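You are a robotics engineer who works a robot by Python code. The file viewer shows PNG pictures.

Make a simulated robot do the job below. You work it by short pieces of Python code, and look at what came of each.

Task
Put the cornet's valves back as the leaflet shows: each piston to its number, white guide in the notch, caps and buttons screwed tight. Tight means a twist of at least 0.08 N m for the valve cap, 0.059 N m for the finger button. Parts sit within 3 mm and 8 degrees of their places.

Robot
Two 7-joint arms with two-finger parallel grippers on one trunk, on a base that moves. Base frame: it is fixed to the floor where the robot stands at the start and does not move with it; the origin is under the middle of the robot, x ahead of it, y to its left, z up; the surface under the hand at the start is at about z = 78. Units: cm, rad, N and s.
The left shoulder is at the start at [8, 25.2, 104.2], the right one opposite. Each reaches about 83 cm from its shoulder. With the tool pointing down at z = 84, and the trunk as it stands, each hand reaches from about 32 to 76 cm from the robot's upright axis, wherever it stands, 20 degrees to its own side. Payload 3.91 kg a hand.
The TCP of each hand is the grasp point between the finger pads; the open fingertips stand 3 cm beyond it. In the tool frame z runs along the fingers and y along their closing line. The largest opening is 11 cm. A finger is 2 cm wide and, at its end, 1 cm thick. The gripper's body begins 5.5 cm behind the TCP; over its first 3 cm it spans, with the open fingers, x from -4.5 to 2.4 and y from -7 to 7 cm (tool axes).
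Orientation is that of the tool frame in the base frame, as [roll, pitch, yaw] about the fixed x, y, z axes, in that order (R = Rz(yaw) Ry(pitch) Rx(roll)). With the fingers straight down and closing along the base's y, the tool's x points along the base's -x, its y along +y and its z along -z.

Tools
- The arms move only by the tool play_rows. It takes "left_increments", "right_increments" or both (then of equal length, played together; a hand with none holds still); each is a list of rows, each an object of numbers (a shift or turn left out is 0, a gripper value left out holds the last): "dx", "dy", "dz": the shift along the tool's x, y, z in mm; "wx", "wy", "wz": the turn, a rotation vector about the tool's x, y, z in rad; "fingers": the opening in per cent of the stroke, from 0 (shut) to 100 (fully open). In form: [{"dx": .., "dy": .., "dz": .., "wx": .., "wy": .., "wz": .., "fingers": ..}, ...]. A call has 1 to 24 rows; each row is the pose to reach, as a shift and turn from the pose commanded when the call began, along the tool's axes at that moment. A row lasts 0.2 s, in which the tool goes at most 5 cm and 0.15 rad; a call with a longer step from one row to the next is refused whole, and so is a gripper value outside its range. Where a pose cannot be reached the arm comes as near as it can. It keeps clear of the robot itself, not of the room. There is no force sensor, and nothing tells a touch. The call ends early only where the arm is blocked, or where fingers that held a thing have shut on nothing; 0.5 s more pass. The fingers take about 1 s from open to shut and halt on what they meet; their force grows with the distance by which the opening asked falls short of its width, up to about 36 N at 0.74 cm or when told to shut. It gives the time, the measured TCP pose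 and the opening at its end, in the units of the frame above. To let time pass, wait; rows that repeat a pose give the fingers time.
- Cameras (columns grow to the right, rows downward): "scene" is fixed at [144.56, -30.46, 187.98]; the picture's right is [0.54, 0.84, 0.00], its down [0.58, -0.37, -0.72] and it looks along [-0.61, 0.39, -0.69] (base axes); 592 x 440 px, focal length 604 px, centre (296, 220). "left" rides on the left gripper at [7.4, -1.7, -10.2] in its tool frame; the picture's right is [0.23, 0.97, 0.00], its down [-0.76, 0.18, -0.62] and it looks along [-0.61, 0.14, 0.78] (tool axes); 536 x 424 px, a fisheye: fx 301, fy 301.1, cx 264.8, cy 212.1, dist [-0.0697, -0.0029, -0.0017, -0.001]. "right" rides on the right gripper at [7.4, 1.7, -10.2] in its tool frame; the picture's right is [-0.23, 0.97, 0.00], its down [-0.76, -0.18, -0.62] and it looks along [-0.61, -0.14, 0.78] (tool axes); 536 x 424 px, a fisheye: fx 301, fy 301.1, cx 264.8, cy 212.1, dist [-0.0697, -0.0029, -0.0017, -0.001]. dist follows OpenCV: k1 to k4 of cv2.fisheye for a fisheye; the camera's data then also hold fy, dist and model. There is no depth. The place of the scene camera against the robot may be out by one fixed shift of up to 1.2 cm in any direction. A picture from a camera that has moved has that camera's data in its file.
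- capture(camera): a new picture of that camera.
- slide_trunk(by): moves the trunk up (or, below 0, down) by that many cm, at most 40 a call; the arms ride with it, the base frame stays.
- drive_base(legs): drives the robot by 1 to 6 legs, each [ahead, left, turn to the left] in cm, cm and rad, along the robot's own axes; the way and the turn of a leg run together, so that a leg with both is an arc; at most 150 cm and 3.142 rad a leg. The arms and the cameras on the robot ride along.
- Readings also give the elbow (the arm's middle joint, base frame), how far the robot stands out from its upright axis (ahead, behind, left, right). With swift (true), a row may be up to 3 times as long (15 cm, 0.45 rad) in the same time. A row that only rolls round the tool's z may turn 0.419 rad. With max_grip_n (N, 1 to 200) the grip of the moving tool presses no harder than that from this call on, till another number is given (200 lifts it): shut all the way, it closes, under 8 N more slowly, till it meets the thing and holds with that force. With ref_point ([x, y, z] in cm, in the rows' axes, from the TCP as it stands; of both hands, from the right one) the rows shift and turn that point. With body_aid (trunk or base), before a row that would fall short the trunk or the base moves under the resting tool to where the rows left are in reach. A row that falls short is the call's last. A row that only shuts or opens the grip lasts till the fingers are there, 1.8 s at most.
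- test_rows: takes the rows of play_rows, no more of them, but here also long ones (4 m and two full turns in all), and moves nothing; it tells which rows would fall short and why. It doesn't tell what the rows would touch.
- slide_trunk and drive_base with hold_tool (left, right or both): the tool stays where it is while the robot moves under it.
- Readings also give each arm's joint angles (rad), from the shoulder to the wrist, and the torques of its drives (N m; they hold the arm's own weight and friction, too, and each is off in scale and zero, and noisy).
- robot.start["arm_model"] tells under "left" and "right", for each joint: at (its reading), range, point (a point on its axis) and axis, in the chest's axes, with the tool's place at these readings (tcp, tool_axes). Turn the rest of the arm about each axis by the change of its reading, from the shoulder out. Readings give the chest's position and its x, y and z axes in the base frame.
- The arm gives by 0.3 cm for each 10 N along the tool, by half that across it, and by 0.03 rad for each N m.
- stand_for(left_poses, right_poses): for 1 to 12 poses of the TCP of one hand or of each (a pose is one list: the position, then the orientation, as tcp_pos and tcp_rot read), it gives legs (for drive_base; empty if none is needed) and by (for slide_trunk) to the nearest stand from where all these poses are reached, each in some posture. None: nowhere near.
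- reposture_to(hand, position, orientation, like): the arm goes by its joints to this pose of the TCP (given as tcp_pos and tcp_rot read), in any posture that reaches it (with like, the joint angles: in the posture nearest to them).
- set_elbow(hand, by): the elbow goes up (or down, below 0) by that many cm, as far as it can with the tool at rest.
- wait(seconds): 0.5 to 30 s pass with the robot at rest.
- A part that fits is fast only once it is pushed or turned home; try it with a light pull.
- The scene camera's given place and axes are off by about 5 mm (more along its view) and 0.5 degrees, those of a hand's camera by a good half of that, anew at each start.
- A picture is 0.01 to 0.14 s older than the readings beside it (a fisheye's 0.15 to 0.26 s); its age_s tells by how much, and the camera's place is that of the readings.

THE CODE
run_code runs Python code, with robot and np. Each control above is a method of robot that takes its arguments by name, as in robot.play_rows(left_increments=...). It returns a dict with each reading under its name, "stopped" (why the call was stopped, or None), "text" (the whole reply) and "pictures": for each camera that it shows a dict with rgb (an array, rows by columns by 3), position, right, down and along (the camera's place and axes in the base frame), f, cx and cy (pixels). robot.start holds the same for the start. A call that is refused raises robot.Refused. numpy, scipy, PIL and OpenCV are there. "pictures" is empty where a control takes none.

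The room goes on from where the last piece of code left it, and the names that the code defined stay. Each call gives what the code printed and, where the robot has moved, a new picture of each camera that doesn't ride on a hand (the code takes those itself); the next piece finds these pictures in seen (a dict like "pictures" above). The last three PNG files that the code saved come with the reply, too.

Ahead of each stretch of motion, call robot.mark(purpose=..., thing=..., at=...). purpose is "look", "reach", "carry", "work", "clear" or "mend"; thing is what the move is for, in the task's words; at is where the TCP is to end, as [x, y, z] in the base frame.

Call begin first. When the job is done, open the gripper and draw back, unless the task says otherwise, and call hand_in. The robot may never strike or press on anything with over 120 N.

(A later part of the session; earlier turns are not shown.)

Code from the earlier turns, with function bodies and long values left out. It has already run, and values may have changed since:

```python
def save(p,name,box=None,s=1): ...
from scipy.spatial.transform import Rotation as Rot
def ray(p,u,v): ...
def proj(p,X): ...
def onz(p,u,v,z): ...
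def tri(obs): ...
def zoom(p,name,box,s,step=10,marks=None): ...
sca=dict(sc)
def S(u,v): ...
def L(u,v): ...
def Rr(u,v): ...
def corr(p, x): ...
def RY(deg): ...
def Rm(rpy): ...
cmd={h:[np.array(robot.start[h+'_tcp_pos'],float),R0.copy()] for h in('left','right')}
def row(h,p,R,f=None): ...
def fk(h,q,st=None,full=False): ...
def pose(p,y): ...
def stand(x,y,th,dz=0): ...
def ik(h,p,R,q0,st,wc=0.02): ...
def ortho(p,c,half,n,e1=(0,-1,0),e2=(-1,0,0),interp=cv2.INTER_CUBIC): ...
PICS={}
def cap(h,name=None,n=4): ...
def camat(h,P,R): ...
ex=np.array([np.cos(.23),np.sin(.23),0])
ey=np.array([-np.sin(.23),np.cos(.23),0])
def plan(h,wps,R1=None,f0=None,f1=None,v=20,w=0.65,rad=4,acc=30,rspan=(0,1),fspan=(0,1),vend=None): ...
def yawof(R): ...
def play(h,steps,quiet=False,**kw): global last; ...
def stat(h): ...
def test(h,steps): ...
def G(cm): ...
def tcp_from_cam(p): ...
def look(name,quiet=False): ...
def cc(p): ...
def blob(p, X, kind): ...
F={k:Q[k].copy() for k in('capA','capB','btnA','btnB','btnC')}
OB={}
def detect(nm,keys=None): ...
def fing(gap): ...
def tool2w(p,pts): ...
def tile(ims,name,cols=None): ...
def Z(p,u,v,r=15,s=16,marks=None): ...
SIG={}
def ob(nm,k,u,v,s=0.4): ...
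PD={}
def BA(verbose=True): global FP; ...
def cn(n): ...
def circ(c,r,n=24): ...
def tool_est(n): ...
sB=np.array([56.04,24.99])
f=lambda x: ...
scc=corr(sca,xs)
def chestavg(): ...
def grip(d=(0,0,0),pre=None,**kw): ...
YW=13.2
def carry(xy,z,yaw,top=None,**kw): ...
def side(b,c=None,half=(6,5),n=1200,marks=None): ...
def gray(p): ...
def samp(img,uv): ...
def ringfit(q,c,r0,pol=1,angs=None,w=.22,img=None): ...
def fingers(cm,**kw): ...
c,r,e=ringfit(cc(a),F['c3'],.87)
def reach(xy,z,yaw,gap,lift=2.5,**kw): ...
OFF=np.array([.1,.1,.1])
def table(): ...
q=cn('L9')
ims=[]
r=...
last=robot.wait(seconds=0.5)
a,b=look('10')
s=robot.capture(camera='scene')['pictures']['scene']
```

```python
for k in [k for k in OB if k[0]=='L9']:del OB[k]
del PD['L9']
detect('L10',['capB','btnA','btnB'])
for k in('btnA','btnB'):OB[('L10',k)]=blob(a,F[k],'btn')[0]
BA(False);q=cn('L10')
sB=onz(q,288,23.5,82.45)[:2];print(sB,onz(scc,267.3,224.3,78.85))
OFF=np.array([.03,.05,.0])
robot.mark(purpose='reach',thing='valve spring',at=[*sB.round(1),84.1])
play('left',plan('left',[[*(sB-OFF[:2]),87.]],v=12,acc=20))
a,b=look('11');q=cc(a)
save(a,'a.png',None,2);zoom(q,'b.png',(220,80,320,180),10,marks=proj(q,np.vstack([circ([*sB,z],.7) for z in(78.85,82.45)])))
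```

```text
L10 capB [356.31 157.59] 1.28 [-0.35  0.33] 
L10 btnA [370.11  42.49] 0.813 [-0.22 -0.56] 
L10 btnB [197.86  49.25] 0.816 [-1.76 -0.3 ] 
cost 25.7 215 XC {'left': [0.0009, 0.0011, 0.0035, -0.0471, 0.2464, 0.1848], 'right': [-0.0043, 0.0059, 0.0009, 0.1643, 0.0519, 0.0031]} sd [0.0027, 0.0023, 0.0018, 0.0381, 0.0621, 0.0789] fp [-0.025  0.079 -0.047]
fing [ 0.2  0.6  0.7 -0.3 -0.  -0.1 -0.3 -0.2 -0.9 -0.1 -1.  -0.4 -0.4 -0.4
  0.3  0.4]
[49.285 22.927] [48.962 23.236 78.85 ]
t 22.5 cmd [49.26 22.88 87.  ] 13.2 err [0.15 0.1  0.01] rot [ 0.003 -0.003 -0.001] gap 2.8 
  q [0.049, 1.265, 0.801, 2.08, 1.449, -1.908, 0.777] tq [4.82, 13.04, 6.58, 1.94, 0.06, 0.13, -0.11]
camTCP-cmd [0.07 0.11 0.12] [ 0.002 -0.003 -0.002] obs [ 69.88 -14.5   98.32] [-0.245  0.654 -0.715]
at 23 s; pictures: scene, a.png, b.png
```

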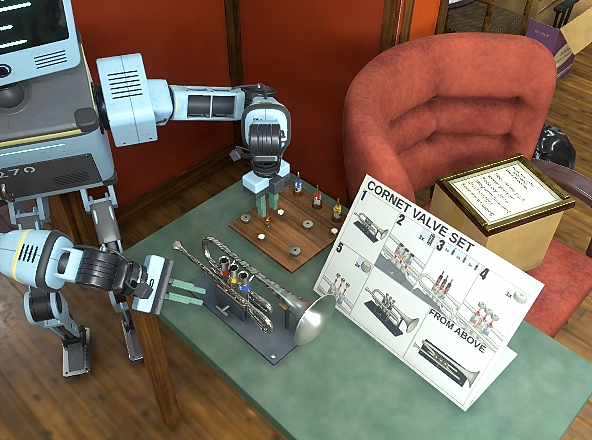

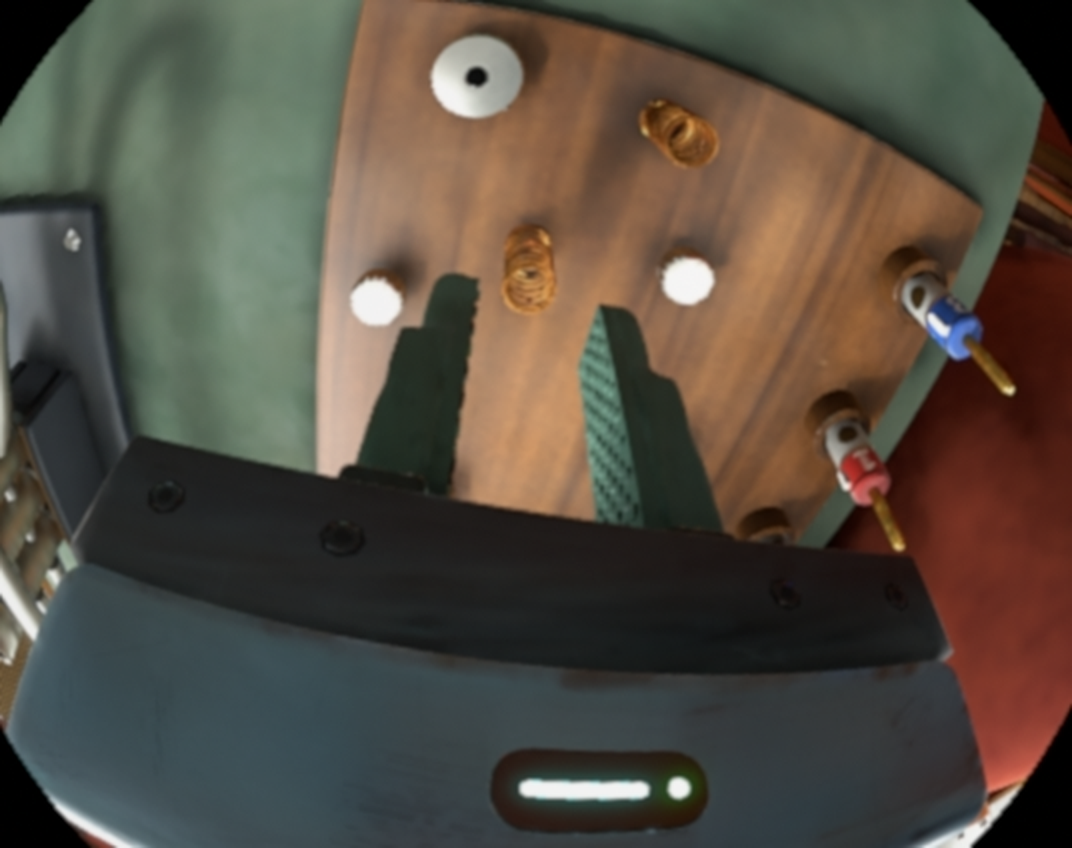

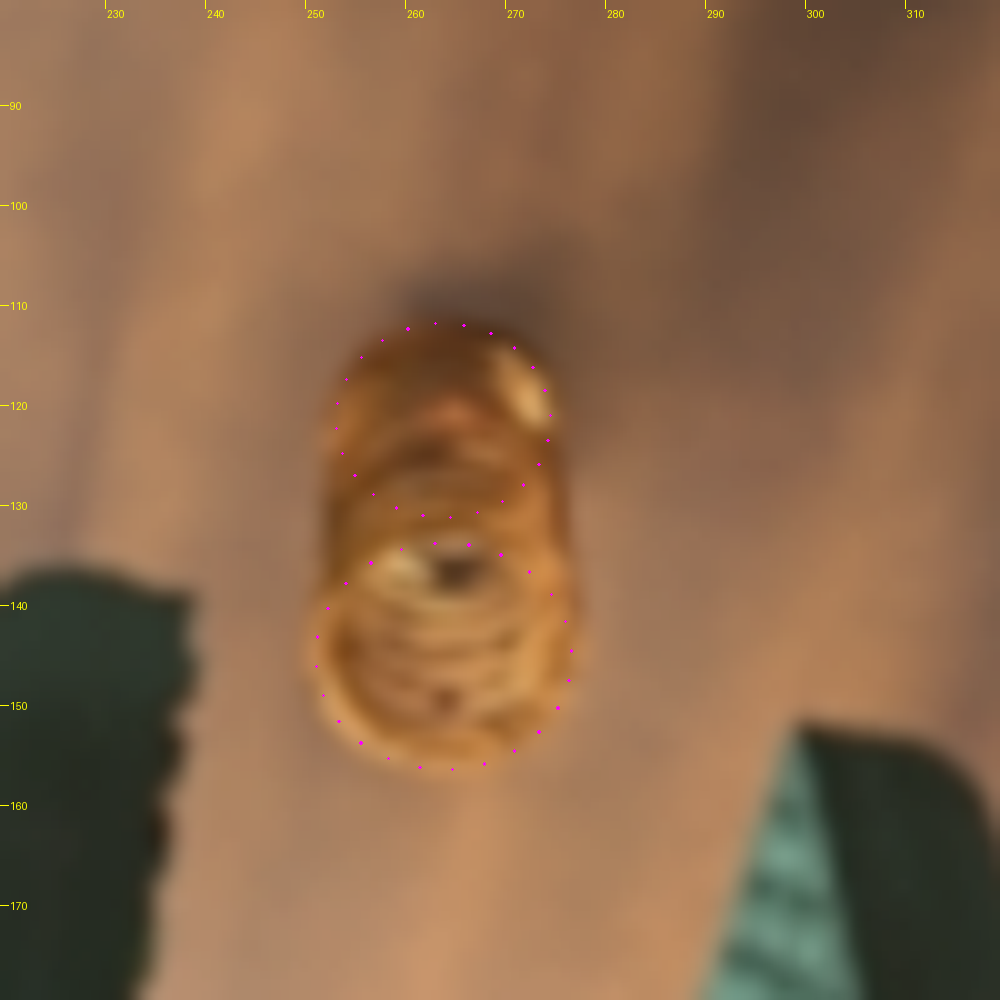

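```python
detect('L11',['capA'])
for k in('btnA','btnB'):OB[('L11',k)]=blob(a,F[k],'btn')[0]
sA=onz(q,346.5,71.5,82.45)[:2];print(sA)
play('left',plan('left',[[*cmd['left'][0][:2],84.]],v=8,acc=20))
a,b=look('12')
def springu(a):
    r=a['rgb'][140:185,242:288].astype(float);m=(r[...,0]-r[...,2])/(r[...,0]+1)>.45
    return m.sum(),np.nonzero(m)[1].mean()+242
print(springu(a),springu(PICS['L4']))
tile([zoom(a,None,(215,100,315,215),6),zoom(cc(PICS['L11']),None,(310,40,370,100),10,marks=proj(cc(PICS['L11']),np.vstack([circ([*sA,z],.7) for z in(78.85,82.45)])))],'a.png')
n,u=springu(a);assert n>300 and abs(u-265)<4
grip();assert 1.25<last['left_finger_gap']<1.5
robot.mark(purpose='carry',thing='valve spring',at=[67.5,4.3,95])
carry(F['c2'][:2]-[.02,.1],97.4,YW)
a,b=look('13')
def views(a,b,k,name='b.png',dz=1.5):
    tile([side(b,F[k]+[0,0,dz],(3.5,4.5),700,marks=circ(F[k],1.1)),zoom(a,None,(205,60,325,210),6)],name)
views(a,b,'c2')
```

```text
L11 capA [238.23  37.87] 1.248 [ 1.04 -1.58] 
[43.464 24.732]
t 23.8 cmd [49.26 22.88 84.  ] 13.2 err [-0.02  0.19 -0.02] rot [ 0.003  0.001 -0.002] gap 2.8 
  q [-0.061, 1.258, 0.799, 2.079, 1.41, -1.803, 0.761] tq [4.73, 11.61, 7.12, 2.06, -0.07, 0.08, -0.08]
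camTCP-cmd [ 0.06  0.27 -0.01] [ 0.002  0.002 -0.001] obs [ 69.89 -14.5   98.31] [-0.245  0.654 -0.715]
(np.int64(1569), np.float64(264.46207775653284)) (np.int64(585), np.float64(265.78290598290596))
t 25.1 cmd [49.26 22.88 84.  ] 13.2 err [-0.01  0.19 -0.02] rot [ 0.003  0.001 -0.001] gap 1.39 
  q [-0.061, 1.258, 0.799, 2.079, 1.41, -1.803, 0.761] tq [4.3, 11.02, 7.0, 2.0, -0.02, 0.0, -0.13]
t 28.1 cmd [67.42  4.17 97.4 ] 13.2 err [ 0.12  0.23 -0.11] rot [ 0.003  0.001 -0.001] gap 1.35 
  q [-0.332, 2.281, 0.916, 1.449, 1.991, -1.508, 0.916] tq [16.38, 5.24, 6.81, -2.26, -0.17, 0.06, -0.17]
camTCP-cmd [ 0.06 -0.03 -0.05] [ 0.002  0.001 -0.001] obs [ 69.88 -14.5   98.32] [-0.245  0.654 -0.715]
at 28 s; pictures: scene, a.png, b.png
```

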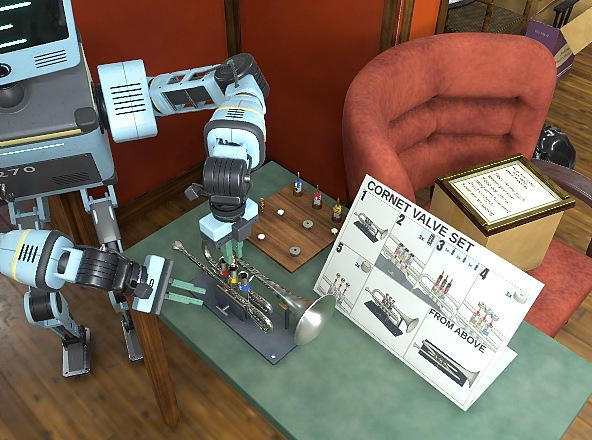

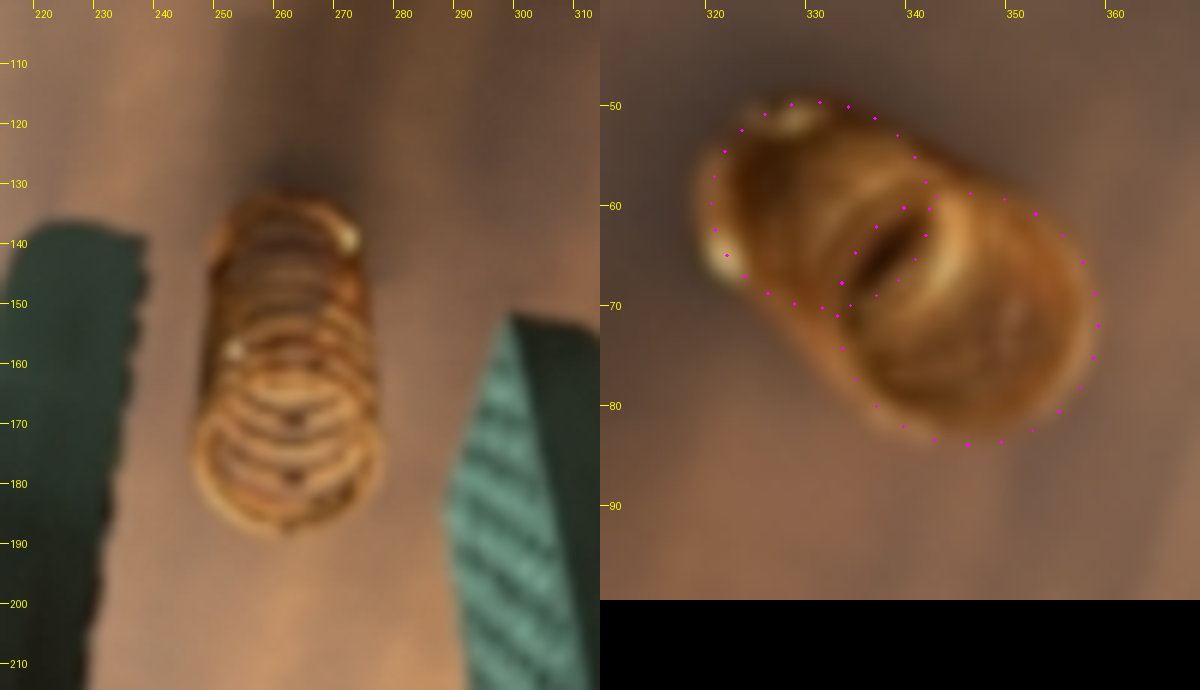

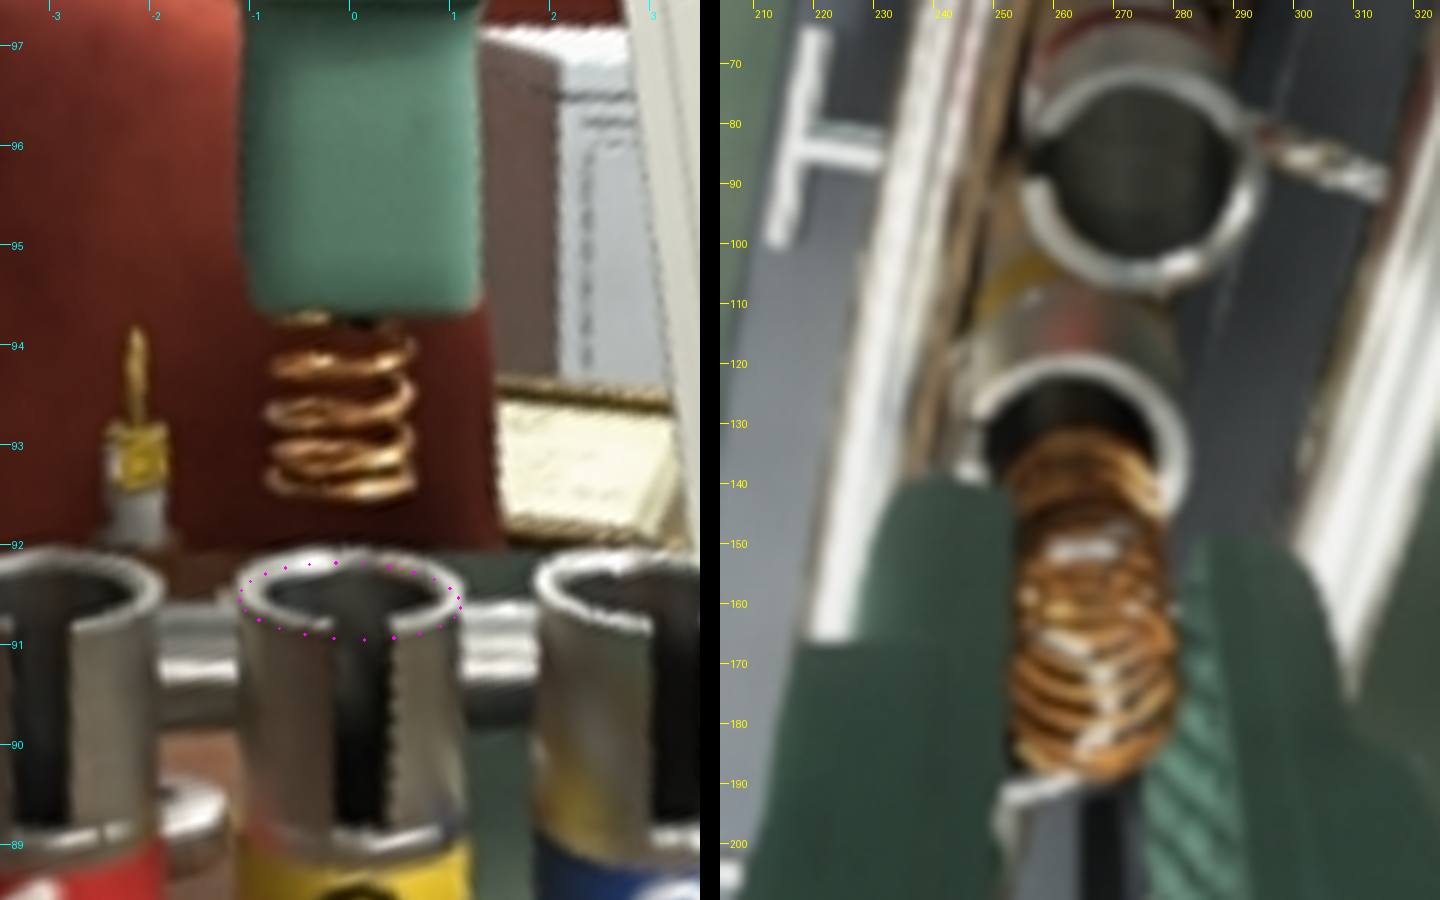

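```python
def lower(dx,dy,dz,v=4,first=.7,**kw):
    p=cmd['left'][0]+dx*ex+dy*ey
    play('left',plan('left',[p-[0,0,min(first,dz*.5)],p-[0,0,dz]],v=v,acc=8,rad=.2,**kw))
lower(.1,-.16,2.45)
a,b=look('14');views(a,b,'c2')
```

```text
t 29.6 cmd [67.56  4.04 94.95] 13.2 err [ 0.07  0.07 -0.04] rot [ 0.003  0.001 -0.002] gap 1.35 
  q [-0.365, 2.278, 0.902, 1.471, 1.974, -1.456, 0.929] tq [16.08, 4.84, 6.68, -1.79, -0.15, 0.06, -0.11]
camTCP-cmd [ 0.16  0.13 -0.03] [ 0.001  0.003 -0.002] obs [ 69.89 -14.5   98.31] [-0.245  0.654 -0.715]
at 30 s; pictures: scene, b.png
```

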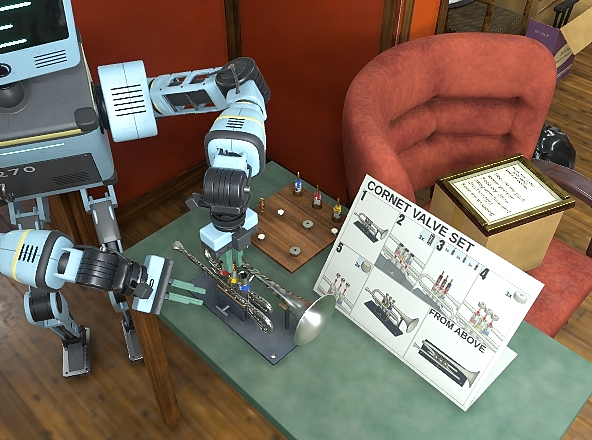

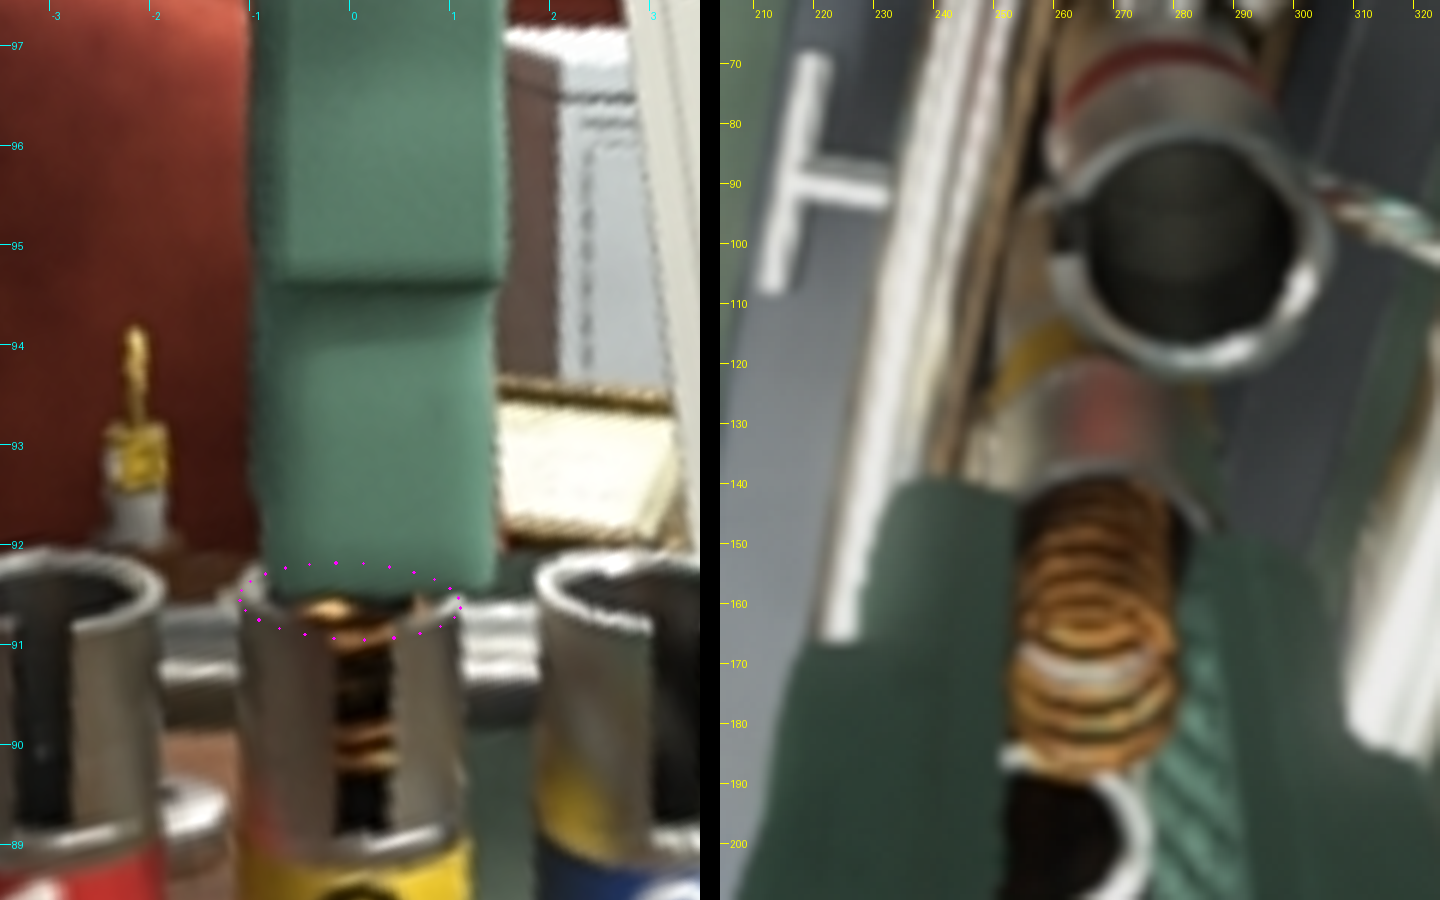

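```python
robot.mark(purpose='clear',thing='valve spring',at=cmd['left'][0].round(1).tolist())
fingers(2.8)
a,b=look('15');views(a,b,'c2','a.png')
def rings(n,ks):
    for k in ks:
        c,r,e=ringfit(cc(PICS[n]),F[k],.87);print(k,c-F[k],round(r,3),round(e,3));ob(n,k,*proj(cc(PICS[n]),c),.2)
rings('L15',['c1','c2','c3'])
for k in [k for k in OB if k[0]=='L7']:del OB[k]
del PD['L7'];rings('L8',['c1','c2','c3'])
robot.mark(purpose='reach',thing='valve spring',at=[*sA.round(1),84])
reach(sA-[.05,.15],87,YW,2.8)
a,b=look('16');q=cc(a);detect('L16',['capA'])
save(a,'b.png',None,2);zoom(q,'c.png',(220,80,320,180),10,marks=proj(q,np.vstack([circ([*sA,z],.7) for z in(78.85,82.45)])))
```

```text
t 30.2 cmd [67.56  4.04 94.95] 13.2 err [ 0.07  0.07 -0.05] rot [ 0.003  0.001 -0.002] gap 2.77 
  q [-0.365, 2.278, 0.902, 1.471, 1.974, -1.456, 0.929] tq [16.76, 5.4, 7.21, -2.02, -0.05, -0.04, -0.11]
camTCP-cmd [ 0.16  0.14 -0.03] [ 0.001  0.003 -0.002] obs [ 69.89 -14.5   98.3 ] [-0.245  0.654 -0.715]
c1 [0.03  0.058 0.   ] 0.863 0.01
c2 [0.093 0.039 0.   ] 0.886 0.013
c3 [0.033 0.054 0.   ] 0.899 0.012
c1 [-0.079 -0.028  0.   ] 0.872 0.009
c2 [-0.03  -0.019  0.   ] 0.859 0.008
c3 [-0.108 -0.048  0.   ] 0.907 0.015
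t 34.0 cmd [43.41 24.58 87.  ] 13.2 err [-0.05 -0.02  0.07] rot [ 0.003  0.001 -0.002] gap 2.77 
  q [-0.648, 1.169, 1.4, 2.225, 1.55, -1.766, 0.742] tq [1.64, 5.25, 7.01, 0.7, -0.04, 0.0, -0.21]
camTCP-cmd [ 0.05 -0.01  0.07] [ 0.004  0.001 -0.   ] obs [ 69.89 -14.48  98.27] [-0.245  0.654 -0.715]
L16 capA [175.44 115.74] 1.435 [0.5  0.28]
at 34 s; pictures: scene, a.png, b.png, c.png
```

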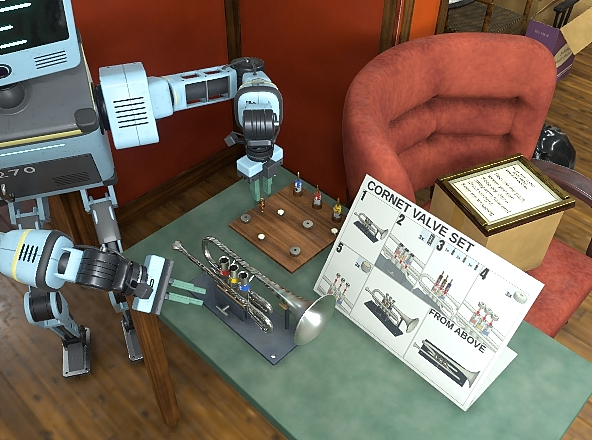

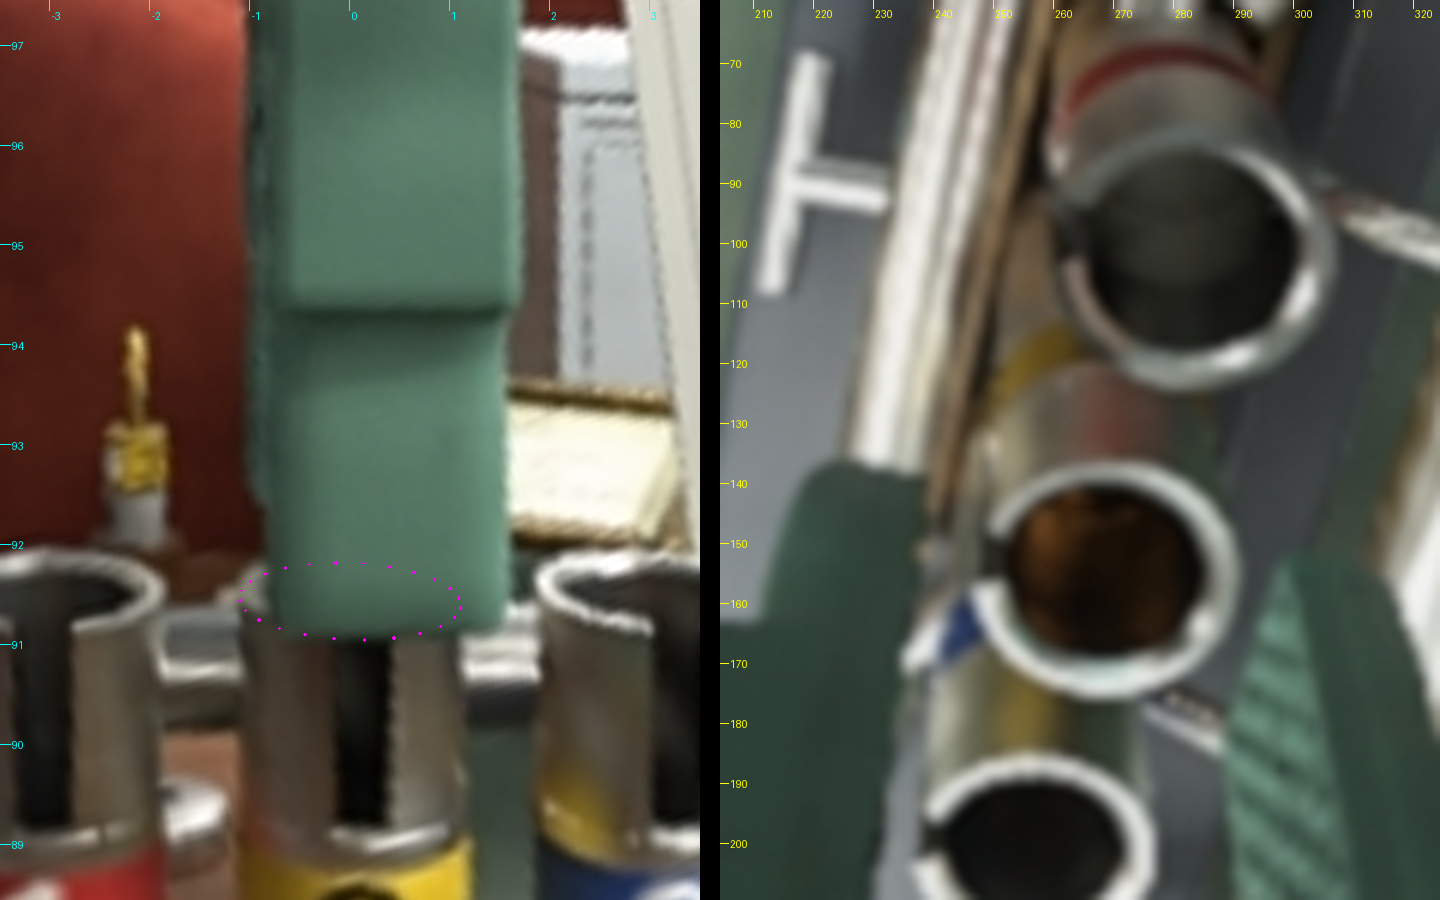

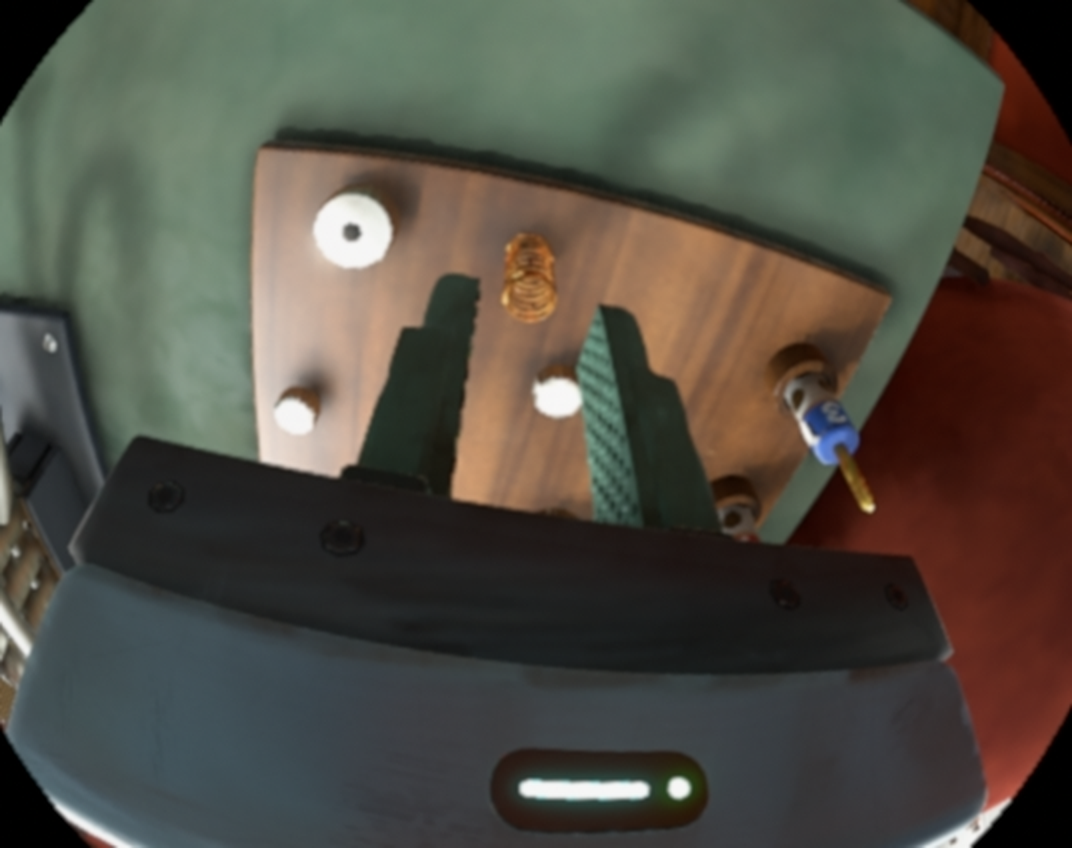

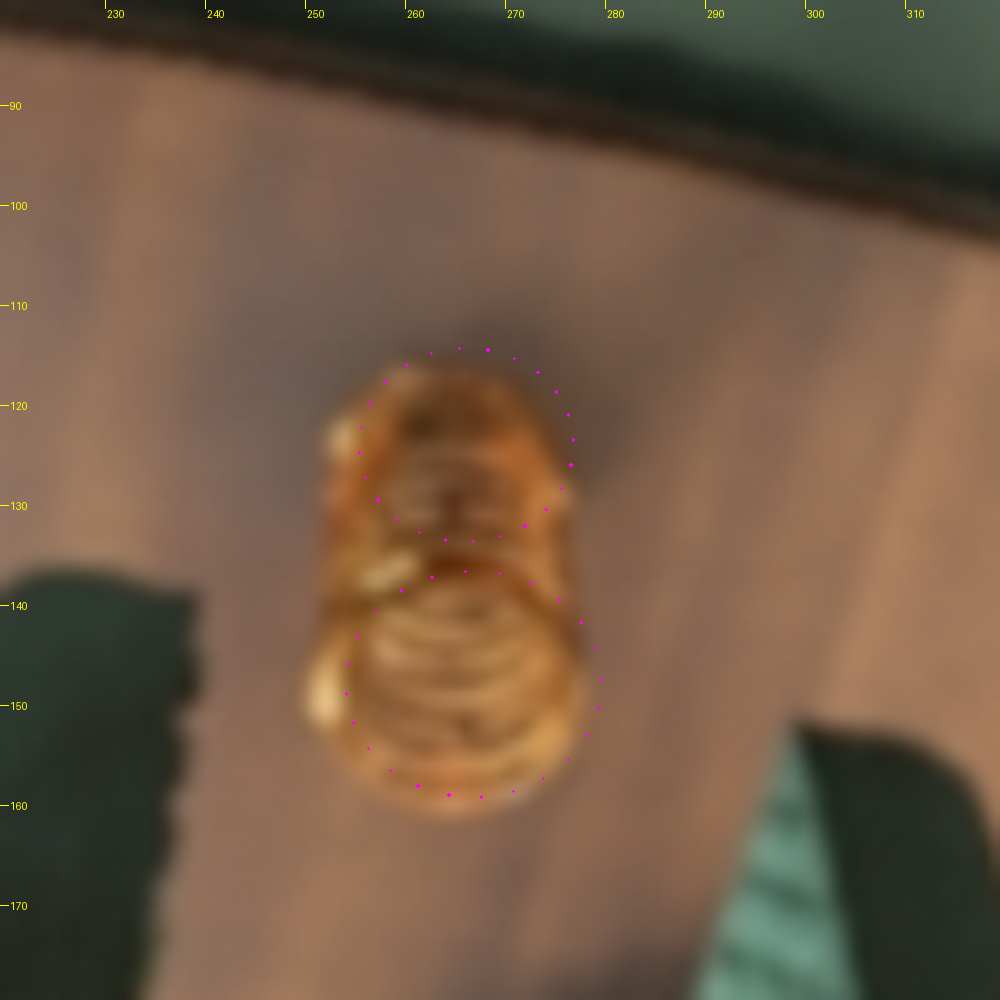

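```python
play('left',plan('left',[cmd['left'][0]+.15*ex-.03*ey-[0,0,3]],v=8,acc=20))
a,b=look('17');zoom(a,'a.png',(215,100,315,215),6)
n,u=springu(a);print(n,u);assert n>300 and abs(u-265)<4
grip();assert 1.25<last['left_finger_gap']<1.5
a,b=look('18')
robot.mark(purpose='carry',thing='valve spring',at=[64.6,3.6,95])
carry(F['c1'][:2]-[.02,.14],97.4,YW)
a,b=look('19');views(a,b,'c1')
```

```text
t 35.1 cmd [43.57 24.59 84.  ] 13.2 err [0.22 0.09 0.  ] rot [ 0.003  0.001 -0.001] gap 2.77 
  q [-0.667, 1.162, 1.311, 2.22, 1.491, -1.677, 0.733] tq [1.38, 4.36, 7.49, 2.11, -0.14, 0.05, -0.15]
camTCP-cmd [ 0.27 -0.   -0.02] [ 0.001 -0.    -0.   ] obs [ 69.9  -14.45  98.  ] [-0.245  0.654 -0.716]
1363 265.5634629493764
t 36.5 cmd [43.57 24.59 84.  ] 13.2 err [0.22 0.09 0.01] rot [ 0.003  0.001 -0.001] gap 1.41 
  q [-0.665, 1.162, 1.311, 2.22, 1.491, -1.677, 0.733] tq [1.5, 4.8, 6.63, 1.62, -0.07, -0.02, -0.13]
camTCP-cmd [ 0.28  0.   -0.01] [ 0.001 -0.001 -0.   ] obs [ 69.89 -14.45  98.01] [-0.245  0.654 -0.716]
t 39.7 cmd [64.57  3.42 97.4 ] 13.2 err [-0.09 -0.    0.02] rot [ 0.006 -0.001 -0.002] gap 1.4 
  q [-0.7, 2.145, 1.527, 1.595, 1.731, -1.77, 1.089] tq [16.11, 2.57, 7.73, 0.23, -0.12, 0.03, -0.18]
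camTCP-cmd [-0.06 -0.01  0.02] [ 0.005  0.003 -0.002] obs [ 69.88 -14.44  98.02] [-0.245  0.654 -0.716]
at 40 s; pictures: scene, a.png, b.png
```

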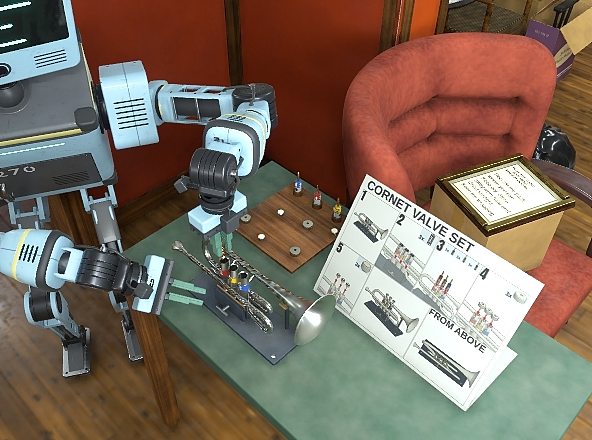

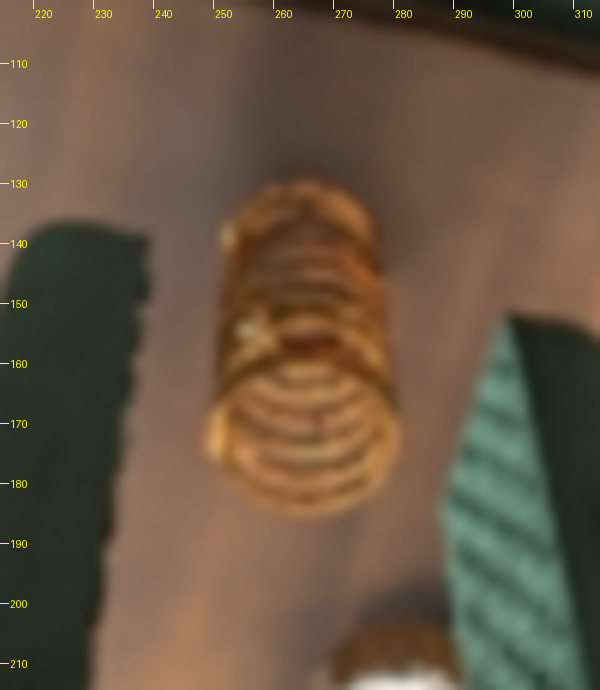

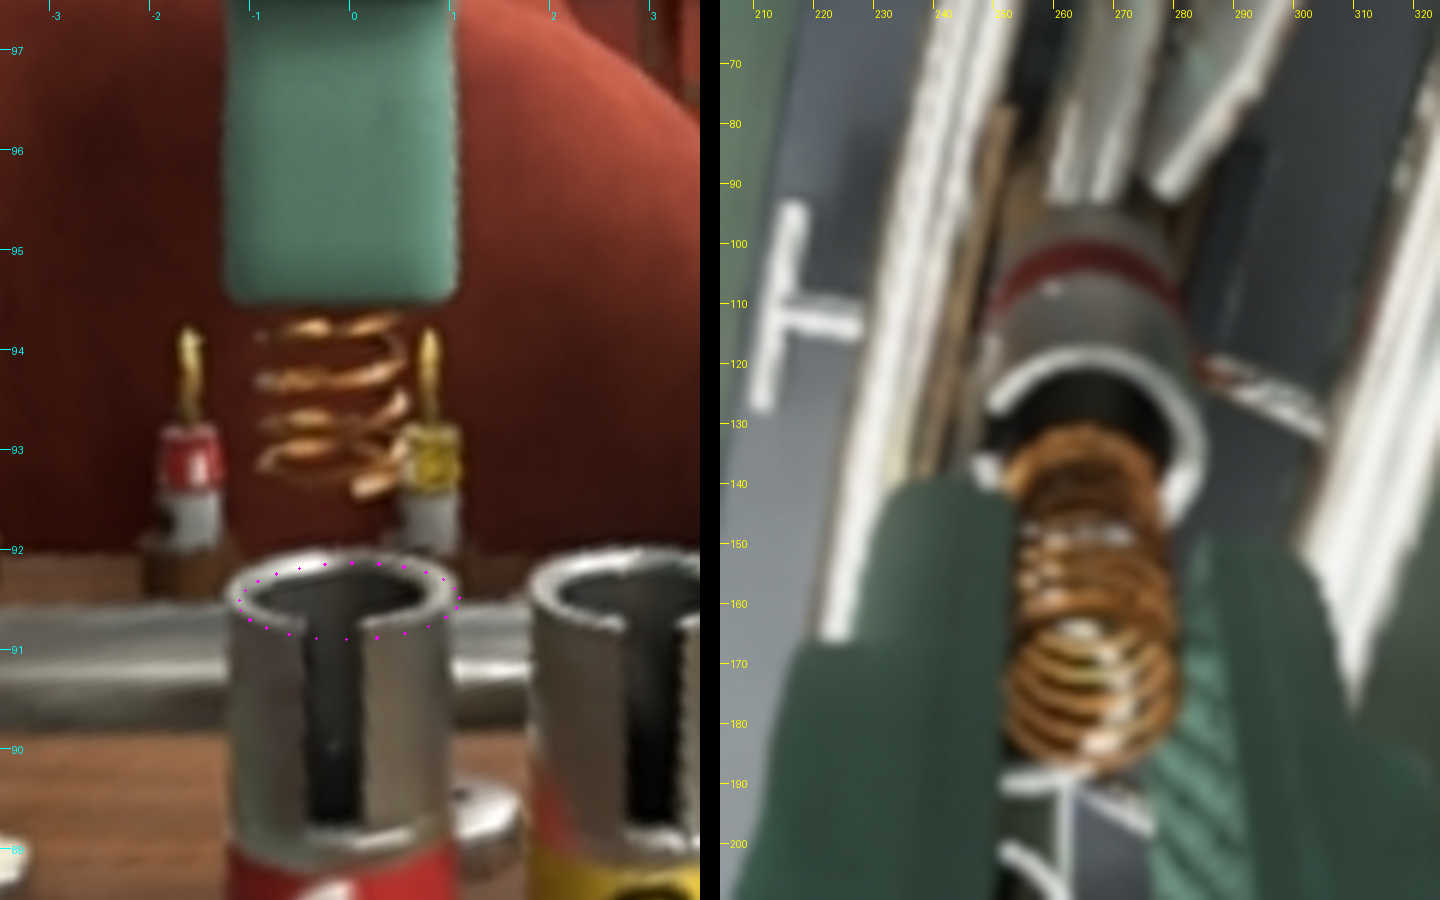

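```python
lower(.07,.05,2.5)
a,b=look('20');views(a,b,'c1')
for k in('btnA','btnB'):OB[('L16',k)]=blob(PICS['L16'],F[k],'btn')[0];SIG[('L16',k)]=.8
t=[]
for n,k in(('L10','redTip'),('L10','yelTip'),('L11','blueTip'),('L11','redTip'),('L16','blueTip'),('L4','yelTip')):
    uv=proj(cc(PICS[n]),F[k]);print(n,k,uv);t.append(Z(PICS[n],*uv,r=12,s=18,marks=[uv]))
tile(t,'a.png',3);print(last['left_elbow'])
```

```text
t 41.0 cmd [64.62  3.49 94.9 ] 13.2 err [-0.01  0.07 -0.02] rot [ 0.004 -0.001  0.   ] gap 1.4 
  q [-0.731, 2.128, 1.497, 1.618, 1.712, -1.712, 1.087] tq [15.22, 2.76, 7.93, 0.06, -0.1, 0.07, -0.08]
camTCP-cmd [ 0.11  0.09 -0.11] [ 0.002  0.002 -0.001] obs [ 69.9  -14.45  98.  ] [-0.245  0.654 -0.716]
L10 redTip [497.501 192.195]
L10 yelTip [443.496 270.333]
L11 blueTip [503.213 195.137]
L11 redTip [448.943 273.046]
L16 blueTip [434.465 253.634]
L4 yelTip [573.783 138.652]
[42.59, 24.52, 108.99]
at 41 s; pictures: scene, b.png, a.png
```

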